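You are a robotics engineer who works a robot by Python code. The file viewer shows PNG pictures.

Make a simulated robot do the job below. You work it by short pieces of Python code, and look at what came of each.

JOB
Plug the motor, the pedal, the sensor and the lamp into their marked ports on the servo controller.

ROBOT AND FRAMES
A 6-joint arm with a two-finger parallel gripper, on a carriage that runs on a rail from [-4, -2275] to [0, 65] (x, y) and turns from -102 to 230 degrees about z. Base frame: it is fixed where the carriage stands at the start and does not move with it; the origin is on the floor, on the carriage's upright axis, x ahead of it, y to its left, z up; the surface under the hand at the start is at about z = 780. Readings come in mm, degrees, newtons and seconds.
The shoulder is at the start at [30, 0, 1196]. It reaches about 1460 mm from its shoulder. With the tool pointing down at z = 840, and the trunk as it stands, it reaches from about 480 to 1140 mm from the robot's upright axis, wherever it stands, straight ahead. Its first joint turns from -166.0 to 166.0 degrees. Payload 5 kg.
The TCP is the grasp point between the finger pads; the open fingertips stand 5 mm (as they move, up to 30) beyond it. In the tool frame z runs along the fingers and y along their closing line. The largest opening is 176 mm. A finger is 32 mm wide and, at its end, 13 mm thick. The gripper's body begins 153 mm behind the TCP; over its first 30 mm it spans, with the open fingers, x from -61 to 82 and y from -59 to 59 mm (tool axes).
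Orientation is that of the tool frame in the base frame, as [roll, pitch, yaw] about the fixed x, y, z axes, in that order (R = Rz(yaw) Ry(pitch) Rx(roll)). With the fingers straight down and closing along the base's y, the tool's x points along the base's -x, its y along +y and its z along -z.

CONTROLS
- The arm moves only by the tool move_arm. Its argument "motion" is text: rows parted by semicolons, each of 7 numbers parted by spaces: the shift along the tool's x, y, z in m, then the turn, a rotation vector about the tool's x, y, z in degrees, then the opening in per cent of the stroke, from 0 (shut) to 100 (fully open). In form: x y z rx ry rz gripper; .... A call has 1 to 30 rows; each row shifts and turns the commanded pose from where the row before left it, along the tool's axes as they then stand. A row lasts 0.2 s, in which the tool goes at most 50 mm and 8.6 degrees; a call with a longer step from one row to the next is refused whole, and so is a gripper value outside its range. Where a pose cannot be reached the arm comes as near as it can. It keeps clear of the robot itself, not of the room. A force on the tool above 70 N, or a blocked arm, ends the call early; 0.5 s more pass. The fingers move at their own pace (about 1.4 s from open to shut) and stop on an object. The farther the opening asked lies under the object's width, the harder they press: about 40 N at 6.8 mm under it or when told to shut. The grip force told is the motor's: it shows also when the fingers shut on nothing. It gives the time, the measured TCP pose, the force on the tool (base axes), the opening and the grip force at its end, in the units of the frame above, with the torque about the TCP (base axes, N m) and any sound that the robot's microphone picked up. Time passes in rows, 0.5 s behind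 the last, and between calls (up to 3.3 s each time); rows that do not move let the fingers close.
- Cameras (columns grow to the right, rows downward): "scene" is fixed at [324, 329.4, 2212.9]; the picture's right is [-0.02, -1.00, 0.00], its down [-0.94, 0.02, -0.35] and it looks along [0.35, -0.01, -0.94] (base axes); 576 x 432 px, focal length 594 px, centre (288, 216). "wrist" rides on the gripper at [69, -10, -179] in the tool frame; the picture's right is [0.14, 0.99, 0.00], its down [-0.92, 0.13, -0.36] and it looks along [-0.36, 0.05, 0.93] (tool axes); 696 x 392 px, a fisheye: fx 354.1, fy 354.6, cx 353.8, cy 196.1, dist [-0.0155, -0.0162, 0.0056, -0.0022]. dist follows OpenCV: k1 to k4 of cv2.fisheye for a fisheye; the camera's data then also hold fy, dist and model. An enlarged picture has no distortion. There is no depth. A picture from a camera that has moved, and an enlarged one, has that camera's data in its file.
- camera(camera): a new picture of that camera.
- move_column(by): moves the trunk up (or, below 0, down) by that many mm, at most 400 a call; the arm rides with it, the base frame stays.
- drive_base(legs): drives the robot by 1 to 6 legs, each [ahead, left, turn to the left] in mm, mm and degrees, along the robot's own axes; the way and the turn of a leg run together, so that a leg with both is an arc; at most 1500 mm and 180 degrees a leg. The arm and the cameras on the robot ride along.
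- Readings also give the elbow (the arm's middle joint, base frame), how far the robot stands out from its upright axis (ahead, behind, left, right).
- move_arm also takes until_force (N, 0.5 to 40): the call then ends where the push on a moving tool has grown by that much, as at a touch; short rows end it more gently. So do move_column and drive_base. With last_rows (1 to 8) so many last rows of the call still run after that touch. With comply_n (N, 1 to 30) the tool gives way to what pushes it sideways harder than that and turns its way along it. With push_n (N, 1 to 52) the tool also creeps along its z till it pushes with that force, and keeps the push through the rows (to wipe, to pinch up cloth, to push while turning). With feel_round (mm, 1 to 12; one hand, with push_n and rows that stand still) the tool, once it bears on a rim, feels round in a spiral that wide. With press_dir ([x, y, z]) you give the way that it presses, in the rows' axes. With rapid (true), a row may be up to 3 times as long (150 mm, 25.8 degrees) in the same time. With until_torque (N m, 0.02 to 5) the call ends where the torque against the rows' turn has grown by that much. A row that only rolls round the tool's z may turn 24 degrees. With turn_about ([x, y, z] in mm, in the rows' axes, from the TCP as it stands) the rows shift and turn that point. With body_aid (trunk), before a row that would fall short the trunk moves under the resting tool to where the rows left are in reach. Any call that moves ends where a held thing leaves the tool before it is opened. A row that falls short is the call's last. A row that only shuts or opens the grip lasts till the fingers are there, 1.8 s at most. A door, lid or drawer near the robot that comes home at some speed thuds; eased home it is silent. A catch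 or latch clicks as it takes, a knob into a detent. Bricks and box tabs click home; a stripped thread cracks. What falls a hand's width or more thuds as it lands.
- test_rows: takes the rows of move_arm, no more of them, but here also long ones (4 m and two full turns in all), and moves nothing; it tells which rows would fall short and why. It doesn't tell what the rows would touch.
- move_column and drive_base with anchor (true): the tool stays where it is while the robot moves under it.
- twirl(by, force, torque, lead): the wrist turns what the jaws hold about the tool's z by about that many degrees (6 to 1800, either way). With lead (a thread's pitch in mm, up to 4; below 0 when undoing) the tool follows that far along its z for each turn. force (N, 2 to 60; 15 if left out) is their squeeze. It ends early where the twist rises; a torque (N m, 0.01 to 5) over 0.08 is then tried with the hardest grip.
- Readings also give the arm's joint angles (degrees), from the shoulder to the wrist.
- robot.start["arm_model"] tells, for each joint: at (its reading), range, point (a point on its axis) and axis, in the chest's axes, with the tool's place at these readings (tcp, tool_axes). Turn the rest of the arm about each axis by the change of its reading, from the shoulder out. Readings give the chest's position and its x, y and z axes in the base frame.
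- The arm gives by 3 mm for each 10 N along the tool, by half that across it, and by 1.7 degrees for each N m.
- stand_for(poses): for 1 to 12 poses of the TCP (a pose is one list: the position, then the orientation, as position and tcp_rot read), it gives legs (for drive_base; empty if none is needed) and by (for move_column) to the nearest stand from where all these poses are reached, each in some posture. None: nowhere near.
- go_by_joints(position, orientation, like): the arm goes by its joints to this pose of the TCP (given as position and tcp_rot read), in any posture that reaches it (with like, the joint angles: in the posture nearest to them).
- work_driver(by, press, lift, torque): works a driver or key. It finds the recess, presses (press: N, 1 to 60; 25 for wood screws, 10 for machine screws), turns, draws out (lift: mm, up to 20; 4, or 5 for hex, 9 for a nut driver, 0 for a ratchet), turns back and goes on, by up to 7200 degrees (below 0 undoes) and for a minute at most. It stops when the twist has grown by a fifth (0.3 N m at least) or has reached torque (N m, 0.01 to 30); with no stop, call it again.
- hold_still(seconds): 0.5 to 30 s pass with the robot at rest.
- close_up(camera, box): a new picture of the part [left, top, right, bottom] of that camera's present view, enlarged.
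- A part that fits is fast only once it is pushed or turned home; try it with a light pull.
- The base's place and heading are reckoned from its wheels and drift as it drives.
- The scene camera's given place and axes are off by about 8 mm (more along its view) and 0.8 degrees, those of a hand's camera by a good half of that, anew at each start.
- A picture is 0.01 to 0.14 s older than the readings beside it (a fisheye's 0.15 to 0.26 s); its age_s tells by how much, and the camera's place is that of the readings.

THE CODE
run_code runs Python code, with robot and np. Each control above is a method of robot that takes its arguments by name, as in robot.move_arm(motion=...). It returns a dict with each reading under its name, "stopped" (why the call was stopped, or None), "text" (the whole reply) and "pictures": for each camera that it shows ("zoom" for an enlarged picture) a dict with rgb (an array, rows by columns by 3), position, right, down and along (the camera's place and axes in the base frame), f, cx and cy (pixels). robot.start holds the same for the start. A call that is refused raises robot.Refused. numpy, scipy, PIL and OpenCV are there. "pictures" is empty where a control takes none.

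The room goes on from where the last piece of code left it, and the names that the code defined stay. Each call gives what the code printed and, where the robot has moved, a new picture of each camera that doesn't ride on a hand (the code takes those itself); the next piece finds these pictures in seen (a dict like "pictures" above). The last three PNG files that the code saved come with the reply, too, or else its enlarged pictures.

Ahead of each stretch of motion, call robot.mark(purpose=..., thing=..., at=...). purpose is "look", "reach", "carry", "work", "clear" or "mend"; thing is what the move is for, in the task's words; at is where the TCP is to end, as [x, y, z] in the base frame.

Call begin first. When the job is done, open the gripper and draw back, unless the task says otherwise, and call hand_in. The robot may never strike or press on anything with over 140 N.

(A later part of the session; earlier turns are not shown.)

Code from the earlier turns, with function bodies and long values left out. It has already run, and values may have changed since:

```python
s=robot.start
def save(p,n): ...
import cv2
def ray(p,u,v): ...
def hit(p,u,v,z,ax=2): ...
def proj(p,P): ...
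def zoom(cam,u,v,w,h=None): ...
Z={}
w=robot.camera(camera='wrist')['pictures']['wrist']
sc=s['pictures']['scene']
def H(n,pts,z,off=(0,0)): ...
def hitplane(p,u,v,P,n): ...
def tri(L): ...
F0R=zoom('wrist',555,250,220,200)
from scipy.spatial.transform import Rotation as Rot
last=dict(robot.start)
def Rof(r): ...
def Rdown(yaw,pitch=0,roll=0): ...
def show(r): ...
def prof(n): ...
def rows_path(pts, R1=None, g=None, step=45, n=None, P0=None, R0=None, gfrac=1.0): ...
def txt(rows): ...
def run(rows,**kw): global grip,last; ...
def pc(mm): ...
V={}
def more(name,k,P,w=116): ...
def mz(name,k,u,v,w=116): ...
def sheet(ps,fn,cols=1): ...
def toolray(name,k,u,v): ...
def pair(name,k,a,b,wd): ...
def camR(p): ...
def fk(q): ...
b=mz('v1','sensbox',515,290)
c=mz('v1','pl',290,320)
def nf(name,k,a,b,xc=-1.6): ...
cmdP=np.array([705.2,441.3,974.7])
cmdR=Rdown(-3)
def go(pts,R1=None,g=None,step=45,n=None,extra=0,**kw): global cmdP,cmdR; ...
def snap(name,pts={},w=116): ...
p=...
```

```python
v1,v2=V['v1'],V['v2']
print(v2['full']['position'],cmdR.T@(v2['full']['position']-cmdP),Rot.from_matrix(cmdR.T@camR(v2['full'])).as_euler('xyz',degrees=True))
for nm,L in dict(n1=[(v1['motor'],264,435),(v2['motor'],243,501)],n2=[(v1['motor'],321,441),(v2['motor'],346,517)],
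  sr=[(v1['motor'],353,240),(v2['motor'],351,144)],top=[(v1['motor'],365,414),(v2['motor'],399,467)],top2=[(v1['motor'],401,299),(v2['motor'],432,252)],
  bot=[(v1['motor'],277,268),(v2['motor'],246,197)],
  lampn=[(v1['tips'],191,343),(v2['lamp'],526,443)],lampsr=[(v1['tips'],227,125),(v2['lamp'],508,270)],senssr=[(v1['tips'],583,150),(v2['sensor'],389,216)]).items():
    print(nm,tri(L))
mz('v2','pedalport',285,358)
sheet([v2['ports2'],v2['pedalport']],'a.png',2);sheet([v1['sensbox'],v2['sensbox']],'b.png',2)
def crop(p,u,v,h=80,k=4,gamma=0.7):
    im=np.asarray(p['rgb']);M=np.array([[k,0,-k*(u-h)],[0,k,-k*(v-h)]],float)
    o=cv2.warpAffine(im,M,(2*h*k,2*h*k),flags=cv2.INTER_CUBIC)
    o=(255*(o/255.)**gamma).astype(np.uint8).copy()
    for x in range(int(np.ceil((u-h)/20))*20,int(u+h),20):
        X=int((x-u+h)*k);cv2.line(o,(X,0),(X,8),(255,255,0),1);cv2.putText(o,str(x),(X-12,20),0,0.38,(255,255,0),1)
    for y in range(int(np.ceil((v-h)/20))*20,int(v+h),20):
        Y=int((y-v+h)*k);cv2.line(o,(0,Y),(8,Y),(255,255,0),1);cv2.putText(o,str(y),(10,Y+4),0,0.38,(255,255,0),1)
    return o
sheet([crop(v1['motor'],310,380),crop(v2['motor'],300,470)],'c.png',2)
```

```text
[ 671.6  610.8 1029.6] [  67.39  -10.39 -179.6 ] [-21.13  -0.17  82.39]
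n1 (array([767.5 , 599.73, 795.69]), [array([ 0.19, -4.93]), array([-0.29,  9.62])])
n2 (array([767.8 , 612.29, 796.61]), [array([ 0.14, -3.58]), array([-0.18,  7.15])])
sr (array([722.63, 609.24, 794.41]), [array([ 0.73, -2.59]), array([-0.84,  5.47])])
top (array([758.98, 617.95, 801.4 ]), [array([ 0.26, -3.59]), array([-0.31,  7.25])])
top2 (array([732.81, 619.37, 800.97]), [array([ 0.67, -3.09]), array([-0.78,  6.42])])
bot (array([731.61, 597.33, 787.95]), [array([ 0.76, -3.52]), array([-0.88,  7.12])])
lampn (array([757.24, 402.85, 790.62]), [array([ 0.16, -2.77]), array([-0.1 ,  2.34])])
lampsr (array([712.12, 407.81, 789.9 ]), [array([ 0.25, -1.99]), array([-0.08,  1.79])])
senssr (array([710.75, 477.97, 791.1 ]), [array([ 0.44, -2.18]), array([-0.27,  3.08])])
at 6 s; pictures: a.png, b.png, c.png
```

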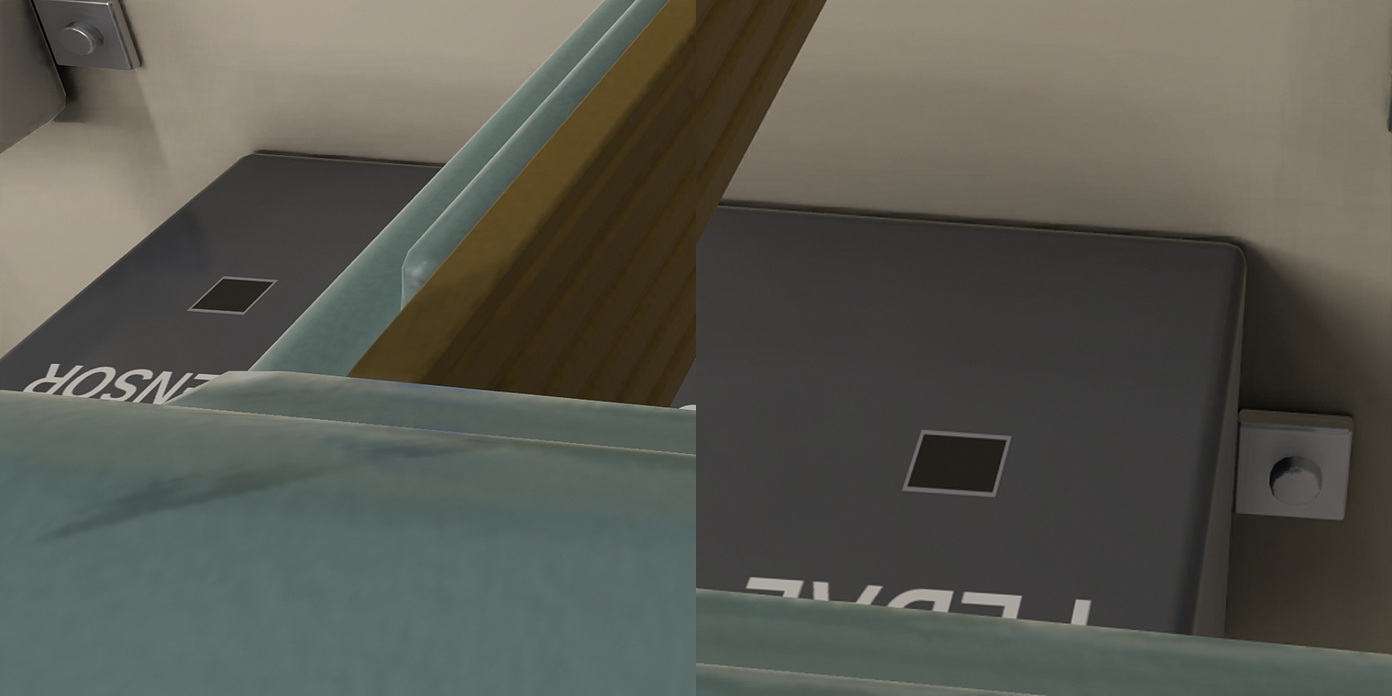

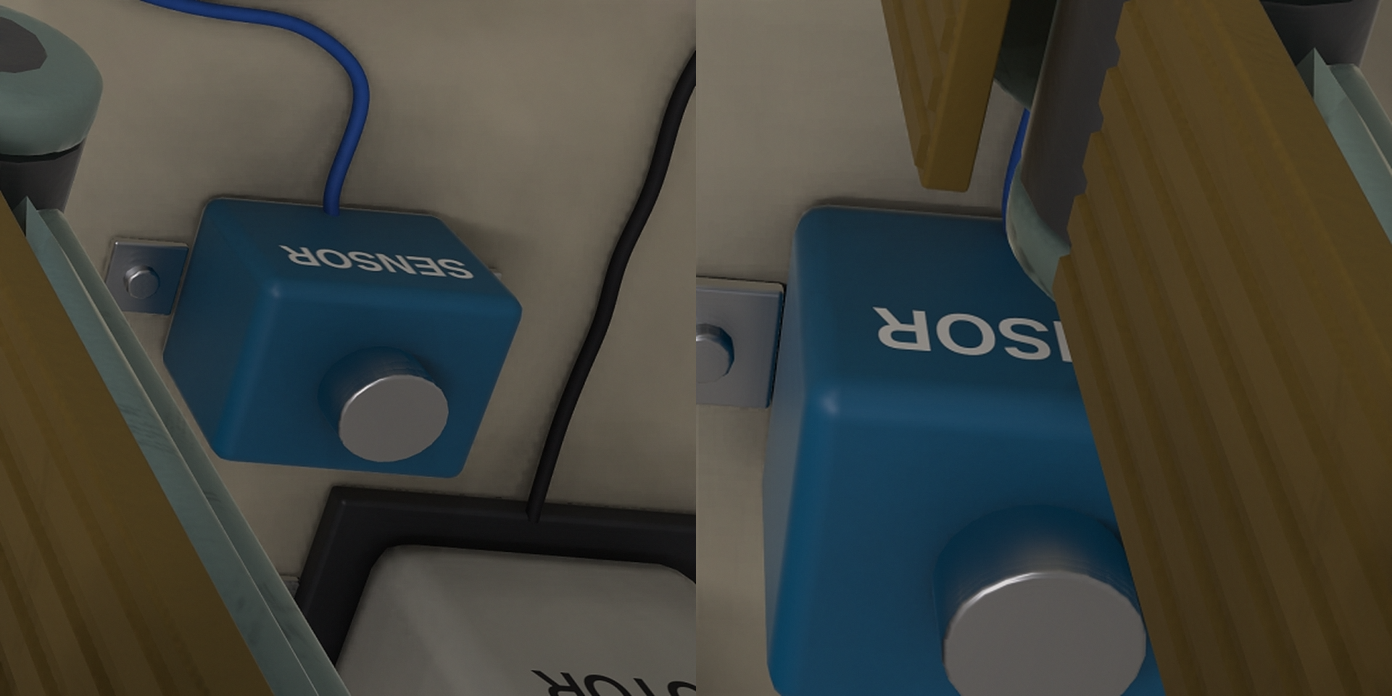

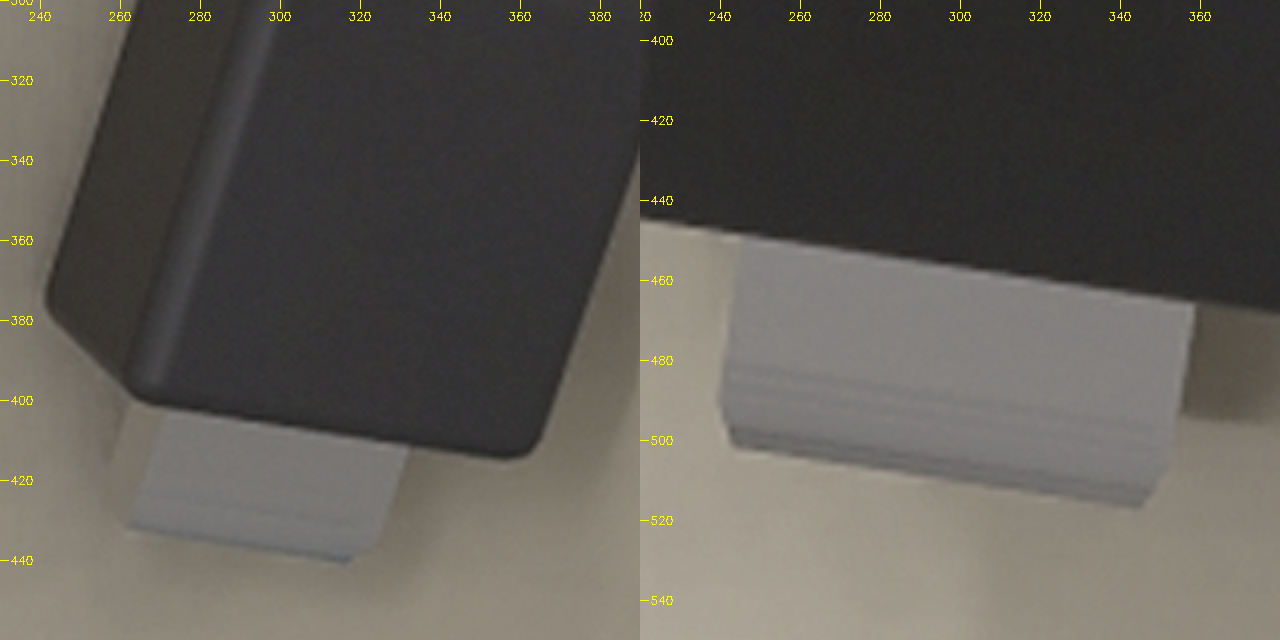

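```python
from scipy.optimize import least_squares
from scipy.ndimage import map_coordinates,gaussian_filter
def gray(p,sg=0.7): return gaussian_filter(np.asarray(p['rgb']).astype(float).mean(2),sg)
def edge(im,a,b,mode,rng=4,t0=0.15,t1=0.85,N=30):
    a=np.array(a,float);b=np.array(b,float);d=(b-a)/np.linalg.norm(b-a);n=np.array([-d[1],d[0]])
    ss=np.arange(-rng,rng+.01,0.1);pts=[]
    for t in np.linspace(t0,t1,N):
        c=a+(b-a)*t;q=c[None]+ss[:,None]*n
        v=map_coordinates(im,[q[:,1],q[:,0]],order=3,prefilter=False,mode='nearest')
        if mode=='edge': v=np.abs(np.gradient(v))
        elif mode=='up': v=np.gradient(v)
        elif mode=='down': v=-np.gradient(v)
        pts.append(q[np.argmax(v)])
    pts=np.array(pts,np.float32);vx,vy,x0,y0=cv2.fitLine(pts,cv2.DIST_HUBER,0.5,0.01,0.01).ravel()
    return np.cross([x0,y0,1.],[x0+vx*50.,y0+vy*50.,1.])
def isect(l1,l2): x=np.cross(l1,l2);return x[:2]/x[2]
def quad(p,cs,mode='ridge',rng=4):
    im=gray(p)
    for it in range(2):
        L=[edge(im,cs[i],cs[(i+1)%4],mode,rng if it==0 else 2.5) for i in range(4)]
        cs=np.array([isect(L[i-1],L[i]) for i in range(4)])
    return cs
C0=np.array([68.6,-9.6,-178.8]);RC0=Rot.from_euler('xyz',[-21.17,0,82.04],degrees=True).as_matrix()
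V['v0']={'full':w,'fr':F0R,'r':s,'cmd':(np.array([635,-100.2,1110.7]),Rdown(0))}
V['sc']=dict(Z);V['sc']['full']=sc
OBS=[] # view,key,point,u,v,sigma
def add(view,key,pt,u,v,sg=1.0): OBS.append((view,key,pt,float(u),float(v),sg))
def addport(view,key,nm,cs,rng=4):
    # corner order: (-y,low),(+y,low),(+y,high),(-y,high)
    q=quad(V[view][key],cs,rng=rng);print(view,nm,q.ravel())
    for i in range(4): add(view,key,(nm,i),*q[i],0.4 if view!='sc' else 0.7)
addport('v1','ports','sensor',[(62,315),(121,319),(114,349),(54,345)])
addport('v1','ports','motor',[(561,360),(628,365),(631,385),(562,379)])
add('v1','ports',('lamp',4),342.3,352.3,.7)
addport('v2','ports2','sensor',[(223,277),(276,280),(245,313),(189,310)])
addport('v2','pedalport','pedal',[(226,431),(314,437),(299,496),(208,490)])
addport('sc','c1','pedal',[(218,265),(169,265),(164,250),(213,250)],3)
addport('sc','c1','motor',[(434,262),(376,262),(374,253),(432,253)],3)
addport('sc','c2','sensor',[(395,265),(346,265),(345,250),(395,250)],3)
add('sc','c2',('lamp',4),157.5,257.5)
for nm,L in dict(n2=[('v1','motor',317,440.5),('v2','motor',345.5,516.5)],
  sr=[('v1','motor',353,240),('v2','motor',351,144)],
  top=[('v1','motor',363,413),('v2','motor',399,467),('v0','fr',577,292),('sc','motor',234,138)],
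  top2=[('v1','motor',401,299),('v2','motor',432,252),('v0','fr',595,268),('sc','motor',217,262)],
  top3=[('v1','motor',266,400),('v2','motor',209,441),('sc','motor',345,145)],
  bot=[('v1','motor',277,268),('v2','motor',246,197)],
  lampn=[('v1','tips',191,343),('v2','lamp',526,443),('v0','fr',352,256),('sc','lamp',296,109)],
  lampsr=[('v1','tips',227,126),('v2','lamp',508,270),('sc','lamp',268,323)],
  senssr=[('v1','tips',583,150),('v2','sensor',389,216),('sc','sensor',270,341)],
  R1=[('v1','sensbox',287,262),('v2','sensbox',181,346)],
  knob=[('v1','sensbox',393.5,417),('v2','sensbox',348,648)]).items():
    for vw,k,u,v in L: add(vw,k,nm,u,v,3 if nm=='knob' else 1.5)
PORTS=['sensor','lamp','motor','pedal']
def portpt(c,nm,i):
    # c: x,y,z of centre, yaw, pitch(spacing), Bw,Bh,Mw,Mh
    k=PORTS.index(nm)-1.5;w_,h_=(c[7],c[8]) if nm=='motor' else (c[5],c[6])
    sy,sz=[(-1,-1),(1,-1),(1,1),(-1,1),(0,0)][i];a=np.radians(c[3])
    t=k*c[4]+sy*w_/2
    return np.array([c[0]-np.sin(a)*t,c[1]+np.cos(a)*t,c[2]+sz*h_/2])
def rv(x): return Rot.from_rotvec(np.radians(x)).as_matrix()
def lg(R): return np.degrees(Rot.from_matrix(R).as_rotvec())
def pin(p,c): return np.array([p['cx']-.5+p['f']*c[0]/c[2],p['cy']-.5+p['f']*c[1]/c[2]])
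FING=[('v1','tips',(155,203),(1,-1)),('v1','tips',(551,261),(1,1)),('v1','tips',(135,453),(-1,-1)),('v1','tips',(510,503),(-1,1))]
def BA(verbose=True):
    global CM,RM,CT,POSE,PTS,SCN
    views=sorted({o[0] for o in OBS if o[0]!='sc'});names=sorted({o[2] for o in OBS if isinstance(o[2],str)})
    X0=[tri([(V[o[0]][o[1]],o[3],o[4]) for o in OBS if o[2]==n and o[0]!='sc'])[0] for n in names]
    x0=np.r_[np.zeros(12),[925,465,828,0,60,13.5,11,16,6.5],[15.3,27],np.zeros(6*len(views)),np.ravel(X0)]
    pri={}
    for v in views:
        r=V[v]['r'];Rt=camR(V[v]['full'])@RC0.T;Pf,Rf=fk(r['joint angles'])
        pri[v]=[(np.array(r['position']),Rof(r),.7,.17),(V[v]['full']['position']-Rt@C0,Rt,.7,.17)]
        if not V[v].get('loaded'): pri[v].append((*V[v]['cmd'],.7,.15))
    Rs=camR(sc)
    def un(x):
        cm=C0+x[:3];rm=rv(x[3:6])@RC0;scn=(sc['position']+x[6:9],rv(x[9:12])@Rs)
        pose={v:(V[v]['cmd'][0]+x[23+6*i:26+6*i],rv(x[26+6*i:29+6*i])@V[v]['cmd'][1]) for i,v in enumerate(views)}
        pts=dict(zip(names,x[23+6*len(views):].reshape(-1,3)))
        return cm,rm,scn,x[12:21],pose,pts
    def f(x):
        cm,rm,scn,ct,pose,pts=un(x);cams={v:(P+R@cm,R@rm) for v,(P,R) in pose.items()};cams['sc']=scn
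        res=[]
        for vw,k,n,u,v,sg in OBS:
            X=pts[n] if isinstance(n,str) else portpt(ct,*n);o,R=cams[vw]
            res.append((pin(V[vw][k],R.T@(X-o))-[u,v])/sg)
        for vw,k,uv,(sx,sy) in FING: res.append((pin(V[vw][k],rm.T@(np.array([sx*x[21],sy*22.5,x[22]])-cm))-uv)/2.5)
        res+=[x[:3]/4,x[3:6]/.4,x[6:9]/[8,8,12],x[9:12]/.7]
        for v in views:
            for P,R,a,b in pri[v]: res+=[(pose[v][0]-P)/a,lg(pose[v][1]@R.T)/b]
        return np.concatenate(res)
    so=least_squares(f,x0,loss='soft_l1',f_scale=2);x=so.x;sd=np.sqrt(np.diag(np.linalg.inv(so.jac.T@so.jac)))
    CM,RM,SCN,CT,POSE,PTS=un(x)
    print('cost',so.cost,len(so.fun),'\nmount',x[:6],sd[:6],'\nscene',x[6:12],'\nctl',CT,sd[12:21],'\nfinger',x[21:23],sd[21:23])
    if verbose:
        for i,v in enumerate(views): print(v,x[23+6*i:29+6*i])
        for n in names: print(n,PTS[n])
    for i,o in enumerate(OBS):
        e=so.fun[2*i:2*i+2]
        if np.abs(e).max()>2: print('res',o[:3],e*o[5])
BA()
```

```text
v1 sensor [ 62.38 314.5  120.23 319.14 112.38 348.82  53.22 344.05]
v1 motor [561.32 359.57 627.96 364.91 629.73 384.65 561.9  379.2 ]
v2 sensor [222.8  276.77 275.76 280.52 243.1  313.1  188.35 309.18]
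v2 pedal [226.3  431.44 312.87 437.46 297.5  494.38 207.98 488.15]
sc pedal [217.2  264.5  168.33 264.5  162.62 249.2  211.64 249.2 ]
sc motor [432.45 261.9  375.78 261.9  373.56 251.9  430.39 251.9 ]
sc sensor [394.88 264.5  346.18 264.5  344.57 249.3  393.53 249.3 ]
cost 34.92931550621816 196 
mount [-0.12  7.67 -0.34  0.25  0.01  0.01] [0.98 0.36 3.84 0.08 0.24 0.14] 
scene [-1.52  2.48 -5.45 -0.5  -0.53  1.05] 
ctl [925.76 473.84 830.35  -0.15  59.73  13.67   9.84  15.91   6.42] [1.05 0.7  4.21 0.18 0.18 0.06 0.07 0.11 0.13] 
finger [15.11 24.88] [0.19 4.1 ]
v0 [-0.11 -0.18  0.26  0.15 -0.09  0.  ]
v1 [-0.47 -0.33 -0.2  -0.36  0.12  0.07]
v2 [ 0.6  -0.81 -0.01 -0.11  0.04 -0.27]
R1 [857.78 658.75 813.52]
bot [731.98 604.8  782.61]
knob [885.61 682.93 837.67]
lampn [758.13 407.69 787.16]
lampsr [712.46 412.7  786.57]
n2 [769.29 619.97 789.95]
senssr [710.97 483.69 787.37]
sr [722.98 616.95 788.96]
top [760.18 625.85 795.23]
top2 [733.42 627.34 795.42]
top3 [758.33 602.99 796.8 ]
at 6 s; pictures: none, as the robot has not moved
```

```python
robot.mark(purpose='reach',thing='motor plug',at=[738,616.5,810])
go([[738.2,616.5,810]],Rdown(-3.2),g=pc(36),step=6,until_force=5)
p=snap('v3');mz('v3','motor',343,184);mz('v3','sensor',140,160);mz('v3','lamp',62,160)
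save(p,'a.png');save(V['v3']['motor'],'b.png');sheet([V['v3'][k] for k in ['sensor','lamp']],'c.png',2)
```

```text
{'time': 8.1, 'position': [736.8, 616.2, 809.5], 'tcp_rot': [-179.8, -0.2, 176.8], 'contact_force': [0.9, -0.1, -0.2], 'wrist_torque': [0.01, 0.0, 0.0], 'grip_width': 36.4, 'finger_force': 0.1, 'stopped': None}
cmd [738.2 616.5 810. ] meas-cmd [-1.4 -0.3 -0.5] [-0.19  0.21  0.  ]
at 8 s; pictures: scene, a.png, b.png, c.png
```

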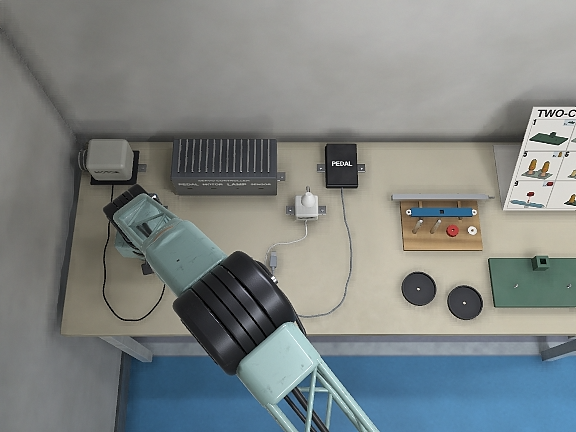

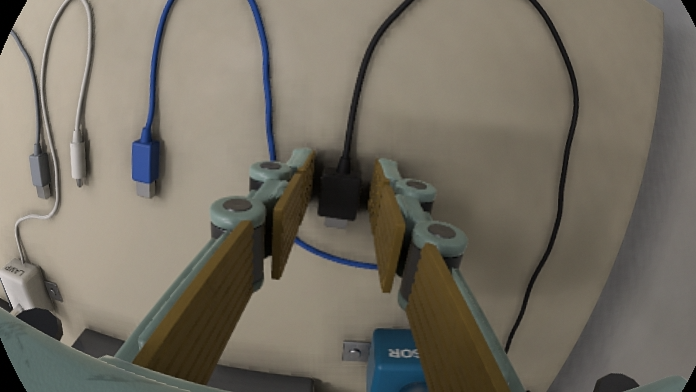

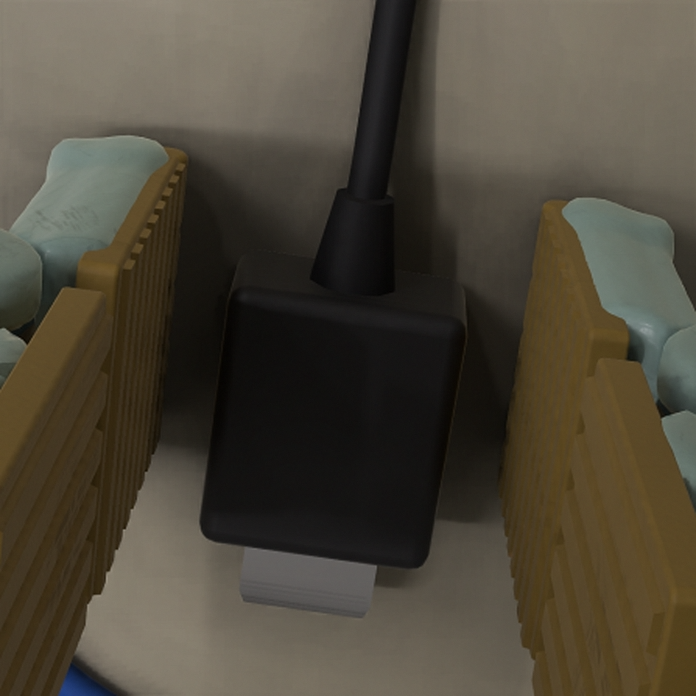

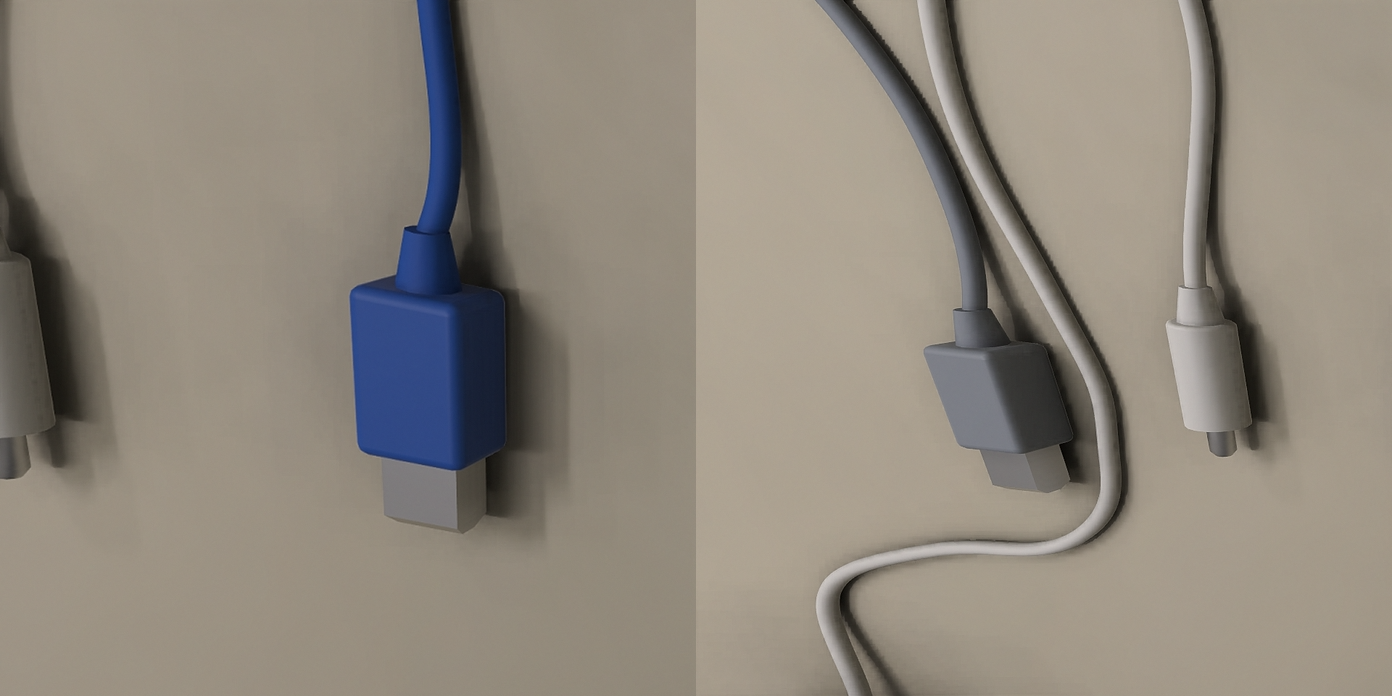

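```python
r=run([[0]*6+[0]])
p=snap('v4');mz('v4','motor',343,184);mz('v4','sensor',140,160);mz('v4','lamp',62,160)
sheet([V['v3']['motor'],V['v4']['motor']],'b.png',2)
```

```text
{'time': 8.9, 'position': [736.8, 616.2, 809.7], 'tcp_rot': [-179.8, -0.2, 176.8], 'contact_force': [0.3, -0.1, -0.2], 'wrist_torque': [-0.01, 0.02, 0.01], 'grip_width': 24.5, 'finger_force': 39.5, 'stopped': None}
  > mean force: [-0.1, -0.02, 0.1]
at 9 s; pictures: scene, b.png
```

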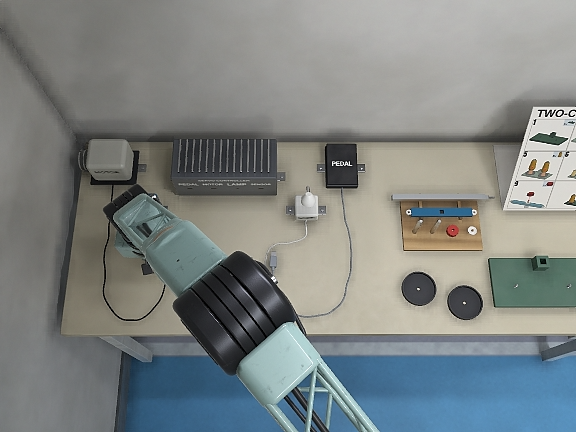

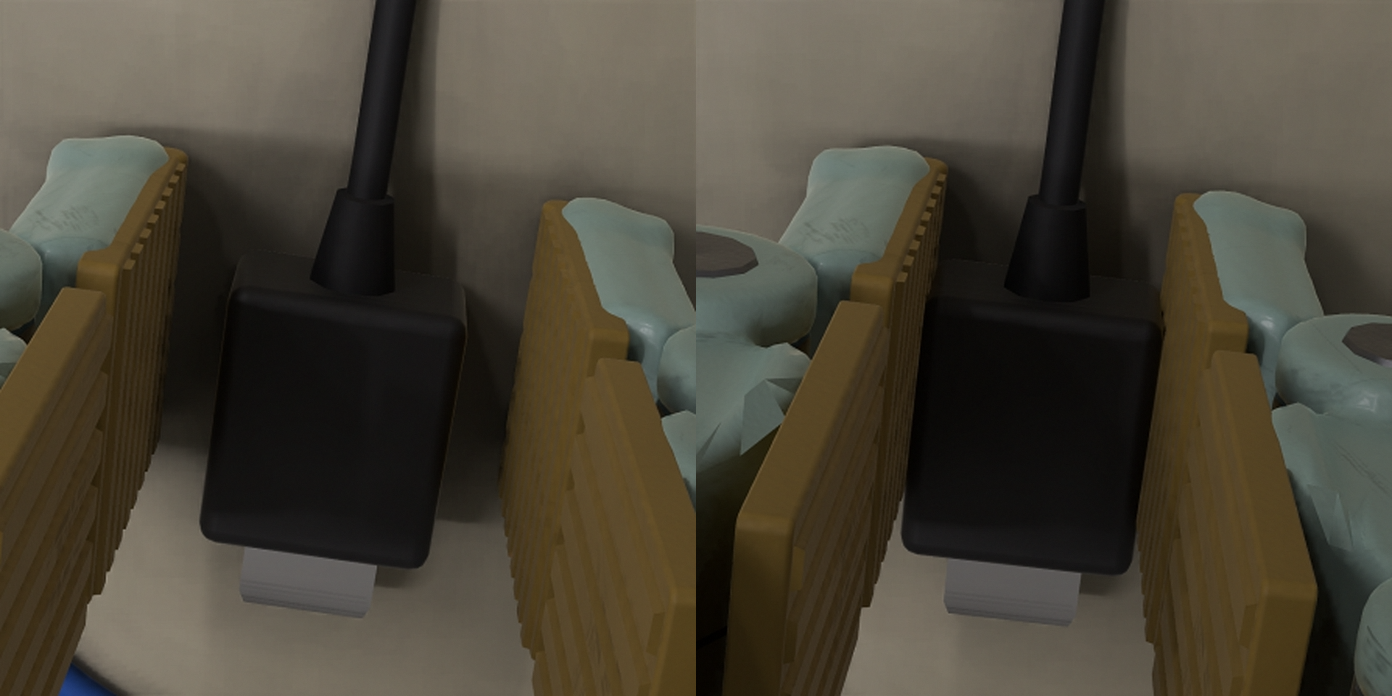

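```python
for nm,k,u,v in [('n2','motor',363.5,616.5),('sr','motor',367,193),('top','motor',425,565),('top2','motor',464,325),('top3','motor',203,537),('bot','motor',241,256),('lampn','lamp',527,456),('lampsr','lamp',499,287),('senssr','sensor',427,230)]: add('v3',k,nm,u,v,1.5)
for nm,L in dict(sn1=[('v2','sensor',338.5,494),('v3','sensor',383.5,515),('sc','sensor',275,113)],sn2=[('v2','sensor',409,508),('v3','sensor',456,528)],
   pn1=[('v2','lamp',292,471),('v3','lamp',296,484),('sc','pedal',257,117)],pn2=[('v2','lamp',338,475),('v3','lamp',342,490),('sc','pedal',312,118)],
   psr=[('v2','lamp',282,291),('v3','lamp',275,309),('sc','pedal',277,341),('v1','fl',379,39)]).items():
    for vw,k,u,v in L: add(vw,k,nm,u,v,1.5)
BA()
from scipy.spatial import ConvexHull
def cam(view): P,R=POSE[view];return P+R@CM,R@RM
def pinN(p,c): return np.c_[p['cx']-.5+p['f']*c[:,0]/c[:,2],p['cy']-.5+p['f']*c[:,1]/c[:,2]]
_o=np.array([[np.cos(a)*np.cos(b),np.sin(a)*np.cos(b),np.sin(b)] for a in np.linspace(0,np.pi/2,5) for b in np.linspace(0,np.pi/2,5)[:-1]]+[[0,0,1.]])
SG=np.array([[a,b,c] for a in(-1,1) for b in(-1,1) for c in(-1,1)])
_a=np.linspace(0,2*np.pi,40,endpoint=False)
def ring(x,r): return np.c_[np.full(40,x),r*np.cos(_a),r*np.sin(_a)]
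def rect(x,w_,h_): return np.array([[x,a*w_/2,b*h_/2] for a in(-1,1) for b in(-1,1)])
def parts(d):
    rel=np.vstack([ring(-d['L'],d['r1']),ring(-d['L']-d['rl'],d['r2'])])
    if 'H' in d:
        hh=np.array([d['L'],d['W'],d['H']])/2-d['r']
        body=np.vstack([sg*(hh+d['r']*_o) for sg in SG])-[d['L']/2,0,0]
        nose=np.vstack([rect(0,d['nw'],d['nh']),rect(d['nl']-d['tl'],d['nw'],d['nh']),rect(d['nl'],d['nw']-2*d['ty'],d['nh']-2*d['tz'])])
    else:
        body=np.vstack([ring(0,d['W']/2),ring(-d['L'],d['W']/2)])
        nose=np.vstack([ring(0,d['nw']/2),ring(d['nl']-d['tl'],d['nw']/2),ring(d['nl'],d['nw']/2-d['ty'])])
    return [body,nose,rel]
def hulls(d,P,R,p,o,Rc): return [ConvexHull(pinN(p,((X@R.T+P)-o)@Rc)) for X in parts(d)]
def sd(h,q): return (q@h.equations[:,:2].T+h.equations[:,2]).max(1)
def Rp(a): return Rot.from_euler('ZYX',a,degrees=True).as_matrix()
def prep(p):
    if 'im' not in p: p['im']=gaussian_filter(255*(np.asarray(p['rgb'])/255.)**0.8,[1,1,0])
    return p['im']
def search(p,hs,rng,mask=None,thr=1.5):
    im=prep(p);out=[];ss=np.arange(-rng,rng+.01,.2)
    for j,h in enumerate(hs):
        vs=h.points[h.vertices];vs=np.vstack([vs,vs[:1]]);L=np.r_[0,np.cumsum(np.linalg.norm(np.diff(vs,axis=0),axis=1))]
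        t=np.arange(0,L[-1],3.);q=np.c_[np.interp(t,L,vs[:,0]),np.interp(t,L,vs[:,1])]
        n=h.equations[(q@h.equations[:,:2].T+h.equations[:,2]).argmax(1),:2]
        ok=(q>8).all(1)&(q<im.shape[0]-8).all(1)
        if j==0: ok&=sd(hs[2],q)>4
        if j==1: ok&=sd(hs[0],q)>4
        if mask is not None: ok&=mask(q,j,n)
        q,n=q[ok],n[ok]
        if len(q)==0: out.append(q);continue
        S=q[:,None]+ss[None,:,None]*n[:,None]
        v=np.stack([map_coordinates(im[...,c],[S[...,1],S[...,0]],order=3,prefilter=False,mode='nearest') for c in range(3)],-1)
        g=np.linalg.norm(np.gradient(v,.2,axis=1),axis=2)/1.73;i=g.argmax(1);k=np.arange(len(q))
        ok=(g[k,i]>thr)&(i>0)&(i<len(ss)-1);out.append(S[k,i][ok])
    return out
def fitplug(d,pose,views,free=[],psig=[5,5,5,10,3,3],shift=0,rngs=[10,6,3,2.5],masks=None):
    # views: (pic,origin,Rcam)
    x=np.r_[pose,[d[k] for k in free],np.zeros(3*len(views) if shift else 0)].astype(float);x0=x.copy();m=6+len(free)
    def HS(x):
        dd=dict(d,**dict(zip(free,x[6:m])))
        return dd,[hulls(dd,x[:3],Rp(x[3:6]),p,o+(x[m+3*i:m+3*i+3] if shift else 0),Rc) for i,(p,o,Rc) in enumerate(views)]
    for rng in rngs:
        E=[search(vw[0],hs,rng,masks[i] if masks else None) for i,(vw,hs) in enumerate(zip(views,HS(x)[1]))]
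        def f(x):
            res=[sd(h,q) for hs,e in zip(HS(x)[1],E) for h,q in zip(hs,e) if len(q)]
            return np.concatenate(res+[(x[:6]-x0[:6])/psig,(x[6:m]-x0[6:m])/1.,x[m:]/(shift or 1)])
        so=least_squares(f,x,loss='soft_l1',f_scale=.6,max_nfev=25);x=so.x
    dd,H_=HS(x);ims=[]
    for (p,_,_),hs,e in zip(views,H_,E):
        a=np.vstack([h.points for h in hs]);c=(a.min(0)+a.max(0))/2;k=600/(np.ptp(a,axis=0).max()+50)
        im=cv2.warpAffine((255*(np.asarray(p['rgb'])/255.)**.55).astype(np.uint8),np.array([[k,0,220-k*c[0]],[0,k,300-k*c[1]]]),(440,600),flags=cv2.INTER_CUBIC)
        for h,q in zip(hs,e):
            cv2.polylines(im,[(((h.points[h.vertices]-c)*k+[220,300])*16).astype(np.int32)],True,(0,255,0),1,cv2.LINE_AA,4)
            for u in q: cv2.circle(im,tuple(np.round((u-c)*k+[220,300]).astype(int).tolist()),1,(255,0,0),-1)
        ims.append(im)
    print('pose',x[:6],'sd',np.sqrt(np.diag(np.linalg.inv(so.jac.T@so.jac)))[:6],'med',round(np.median(np.abs(so.fun)),2),len(so.fun))
    if free: print({k:round(float(v),2) for k,v in dd.items()},x[m:])
    return dd,x[:6],ims
dM=dict(L=28,W=24,H=14,r=1.6,nl=10,nw=14,nh=4.5,tl=1.5,ty=.8,tz=.8,rl=9,r1=4.3,r2=2.9)
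dM,pM,ims=fitplug(dM,[759.8,614.4,789,-3.5,0,0],[(V[v]['motor'],*cam(v)) for v in ['v1','v2','v3']],free=[k for k in dM if k!='tz'],shift=.15)
sheet(ims,'a.png',3)
```

```text
cost 86.74197001168785 262 
mount [-0.7   7.81 -0.19  0.27  0.17  0.09] [0.91 0.33 3.83 0.07 0.22 0.14] 
scene [-6.89  2.66 -3.97 -0.5  -0.69  0.95] 
ctl [926.62 473.46 828.16  -0.23  59.95  13.72   9.89  15.97   6.46] [0.92 0.68 4.11 0.17 0.16 0.06 0.06 0.11 0.13] 
finger [15.09 25.21] [0.19 4.08]
v0 [-0.1  -0.21  0.23  0.12 -0.09 -0.  ]
v1 [-0.4  -0.4  -0.3  -0.38  0.1   0.06]
v2 [ 0.72 -0.41 -0.52 -0.1   0.06 -0.27]
v3 [-0.6  -0.06  0.32 -0.06  0.08  0.03]
R1 [858.69 659.15 811.36]
bot [732.24 604.94 781.56]
knob [886.73 683.39 835.53]
lampn [758.11 407.35 785.53]
lampsr [712.25 412.42 785.15]
n2 [769.71 620.39 787.69]
pn1 [766.59 357.41 798.76]
pn2 [774.12 346.42 779.78]
psr [722.81 353.48 785.56]
senssr [710.96 483.62 785.71]
sn1 [752.4  481.85 804.31]
sn2 [758.98 483.75 790.38]
sr [723.19 617.34 787.24]
top [760.56 626.25 793.17]
top2 [733.85 627.81 793.64]
top3 [758.7  603.34 794.59]
res ('v2', 'sensor', 'sn1') [ 6.91 -0.48]
res ('v3', 'sensor', 'sn1') [-2.9   5.28]
res ('sc', 'sensor', 'sn1') [1.03 8.22]
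res ('v2', 'lamp', 'pn1') [3.52 0.84]
res ('sc', 'pedal', 'pn1') [0.55 3.46]
res ('v2', 'lamp', 'pn2') [-3.82 -0.83]
res ('v3', 'lamp', 'pn2') [ 2.6  -5.73]
res ('sc', 'pedal', 'pn2') [-0.56 -4.53]
pose [760.48 614.54 786.6   -4.1    0.07   0.03] sd [0.27 0.12 0.64 0.03 0.15 0.12] med 0.15 1110
{'L': 27.92, 'W': 23.76, 'H': 15.76, 'r': 1.79, 'nl': 9.0, 'nw': 14.12, 'nh': 3.94, 'tl': 1.77, 'ty': 0.68, 'tz': 0.8, 'rl': 9.07, 'r1': 4.34, 'r2': 2.88} [ 0.02 -0.14 -0.16  0.07  0.03 -0.01 -0.18  0.06  0.6 ]
at 9 s; pictures: a.png
```

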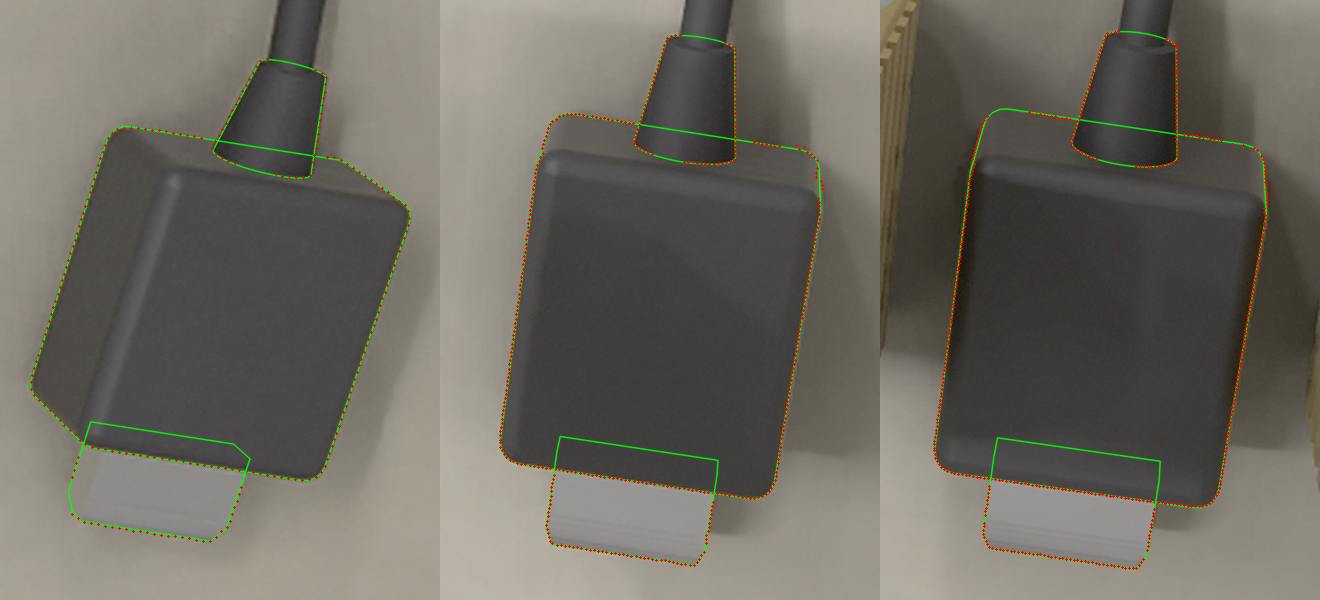

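```python
OBS=[o for o in OBS if not(o[0]=='sc' and o[2] in('sn1','pn1','pn2'))]
BA(False)
dM['nh']=4.5
dM,pM,ims=fitplug(dM,pM,[(V[v]['motor'],*cam(v)) for v in ['v1','v2','v3']],free=[k for k in dM if k not in('tz','nh')],shift=.15)
D=np.diag([-1.,1,-1])  # hand frame: x ahead, y left, z up
def handcam(): return D@CM,D@RM
def tohand(view,pose):
    P,R=POSE[view];Rh=R@D
    return np.r_[Rh.T@(pose[:3]-P),Rot.from_matrix(Rh.T@Rp(pose[3:])).as_euler('ZYX',degrees=True)]
h3=tohand('v3',pM);print(h3)
_,h3f,i3=fitplug(dM,h3,[(V['v3']['motor'],*handcam())])
_,h4,i4=fitplug(dM,h3+[.8,.6,0,2.2,0,0],[(V['v4']['motor'],*handcam())])
sheet(i3+i4,'a.png',2)
for k in['sensor','lamp']: print(cv2.phaseCorrelate(gray(V['v3'][k]),gray(V['v4'][k]),cv2.createHanningWindow((696,696),cv2.CV_64F)))
```

```text
cost 46.716730218949294 256 
mount [-0.3   7.77 -0.03  0.27  0.06  0.04] [0.91 0.33 3.82 0.07 0.22 0.14] 
scene [-2.74  3.52 -2.38 -0.55 -0.53  1.01] 
ctl [926.61 473.71 828.73  -0.16  59.92  13.71   9.88  15.96   6.45] [0.92 0.67 4.1  0.17 0.16 0.06 0.06 0.11 0.13] 
finger [15.1  25.26] [0.19 4.08]
pose [760.47 614.51 786.87  -4.07  -0.04   0.  ] sd [0.29 0.12 0.68 0.03 0.14 0.12] med 0.21 1109
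{'L': 27.91, 'W': 23.75, 'H': 15.78, 'r': 1.81, 'nl': 8.88, 'nw': 14.08, 'nh': 4.5, 'tl': 1.79, 'ty': 0.65, 'tz': 0.8, 'rl': 9.06, 'r1': 4.34, 'r2': 2.88} [ 0.02 -0.15 -0.13  0.09  0.04 -0.02 -0.26  0.04  0.95]
[ 22.86  -0.6  -23.28  -0.87  -0.11   0.09]
pose [ 23.12  -0.67 -24.26  -0.92   0.04  -0.24] sd [0.05 0.02 0.1  0.04 0.12 0.16] med 0.29 461
pose [ 23.37   0.16 -22.74   0.88  -0.04  -0.28] sd [0.04 0.02 0.09 0.04 0.11 0.17] med 0.3 465
((-6.207319008454249, 2.220174444359998), 0.8636956337408589)
((-5.593251568589096, 1.4656101984335237), 0.9427641541451728)
at 9 s; pictures: a.png
```

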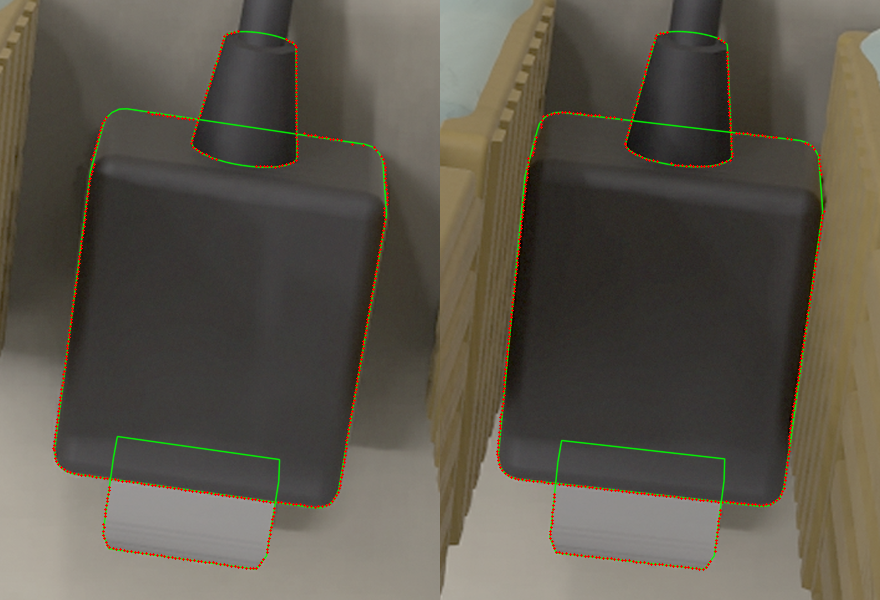

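```python
robot.mark(purpose='carry',thing='motor plug',at=[887,504,851.5])
go([[742,614,868],[830,508,855],[887,504,851.5]],Rdown(-0.9),step=30,extra=2)
p=snap('v5');mz('v5','motor',341,212);mz('v5','wide',335,265,150)
save(p,'a.png');sheet([V['v5']['motor'],V['v5']['wide']],'b.png',2)
```

```text
{'time': 11.4, 'position': [886.6, 503.8, 852.0], 'tcp_rot': [-179.9, -0.2, 179.0], 'contact_force': [-0.2, -0.6, -0.8], 'wrist_torque': [0.0, -0.04, 0.01], 'grip_width': 24.5, 'finger_force': 39.9, 'stopped': None}
  > mean force: [0.17, 0.37, -0.16]
cmd [887.  504.  851.5] meas-cmd [-0.4 -0.2  0.5] [-0.1  0.2 -0.1]
at 11 s; pictures: scene, a.png, b.png
```

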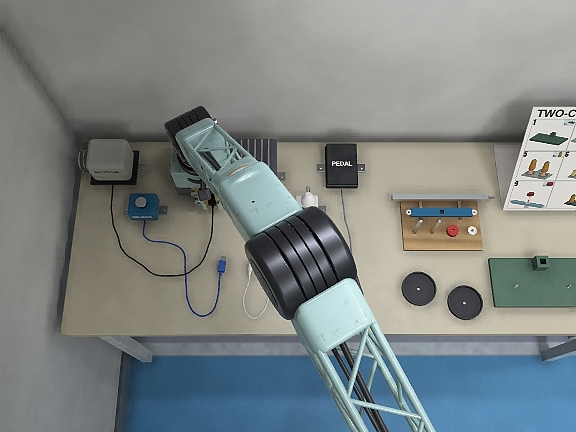

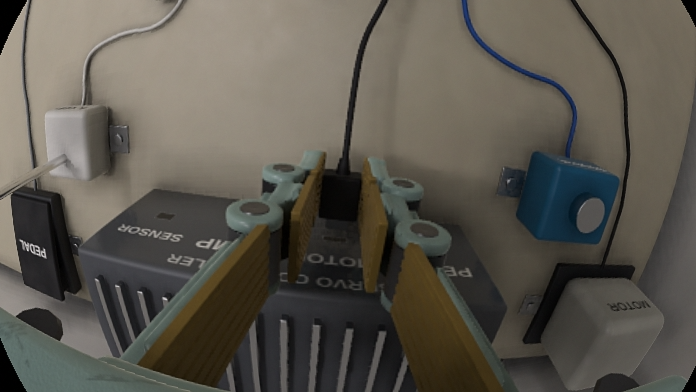

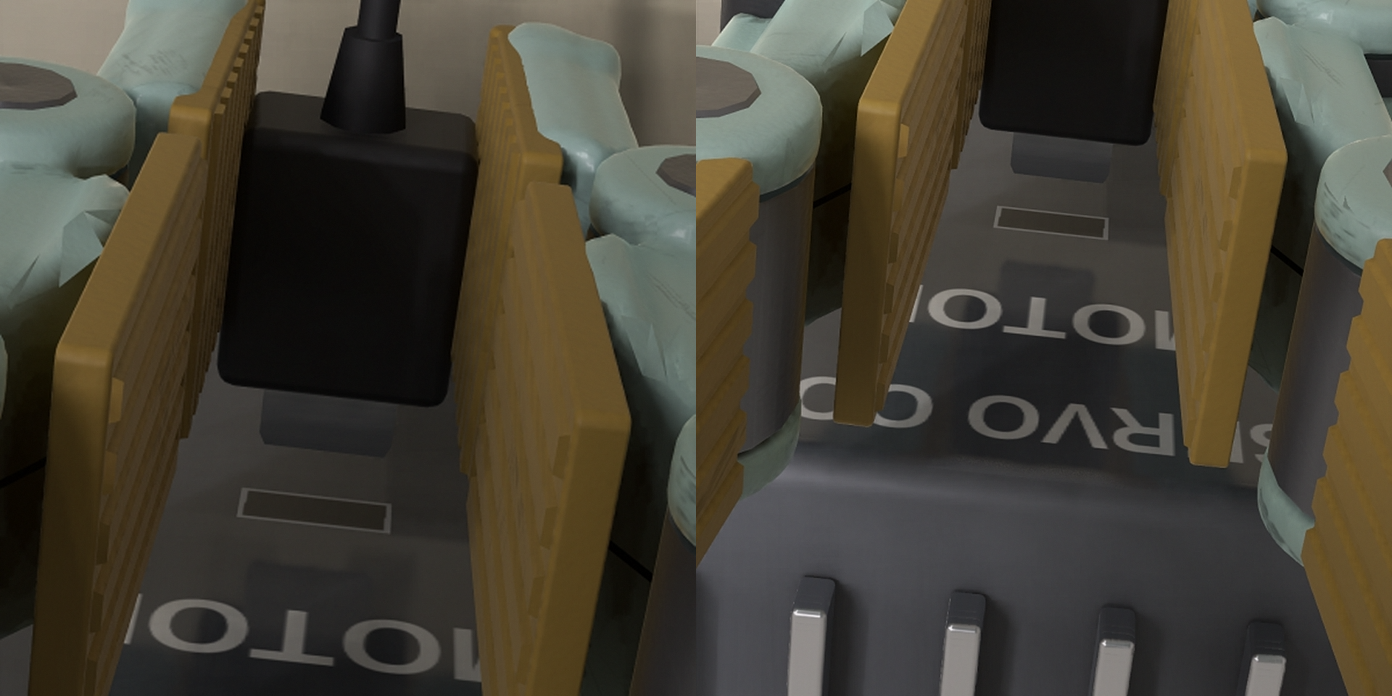

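```python
mz('v5','sport',165,222);mz('v5','sensbox',560,195)
sheet([V['v5']['sport'],V['v5']['sensbox']],'a.png',2)
sheet([crop(V['v5']['motor'],315,505,110,3,0.6),crop(V['v1']['ports'],590,450,110,3)],'b.png',2)
_,h5,i5=fitplug(dM,h4,[(V['v5']['motor'],*handcam())]);sheet(i5,'c.png')
```

```text
pose [ 23.7    0.09 -23.47   0.77  -0.3   -0.33] sd [0.04 0.02 0.1  0.04 0.12 0.17] med 0.31 473
at 11 s; pictures: a.png, b.png, c.png
```

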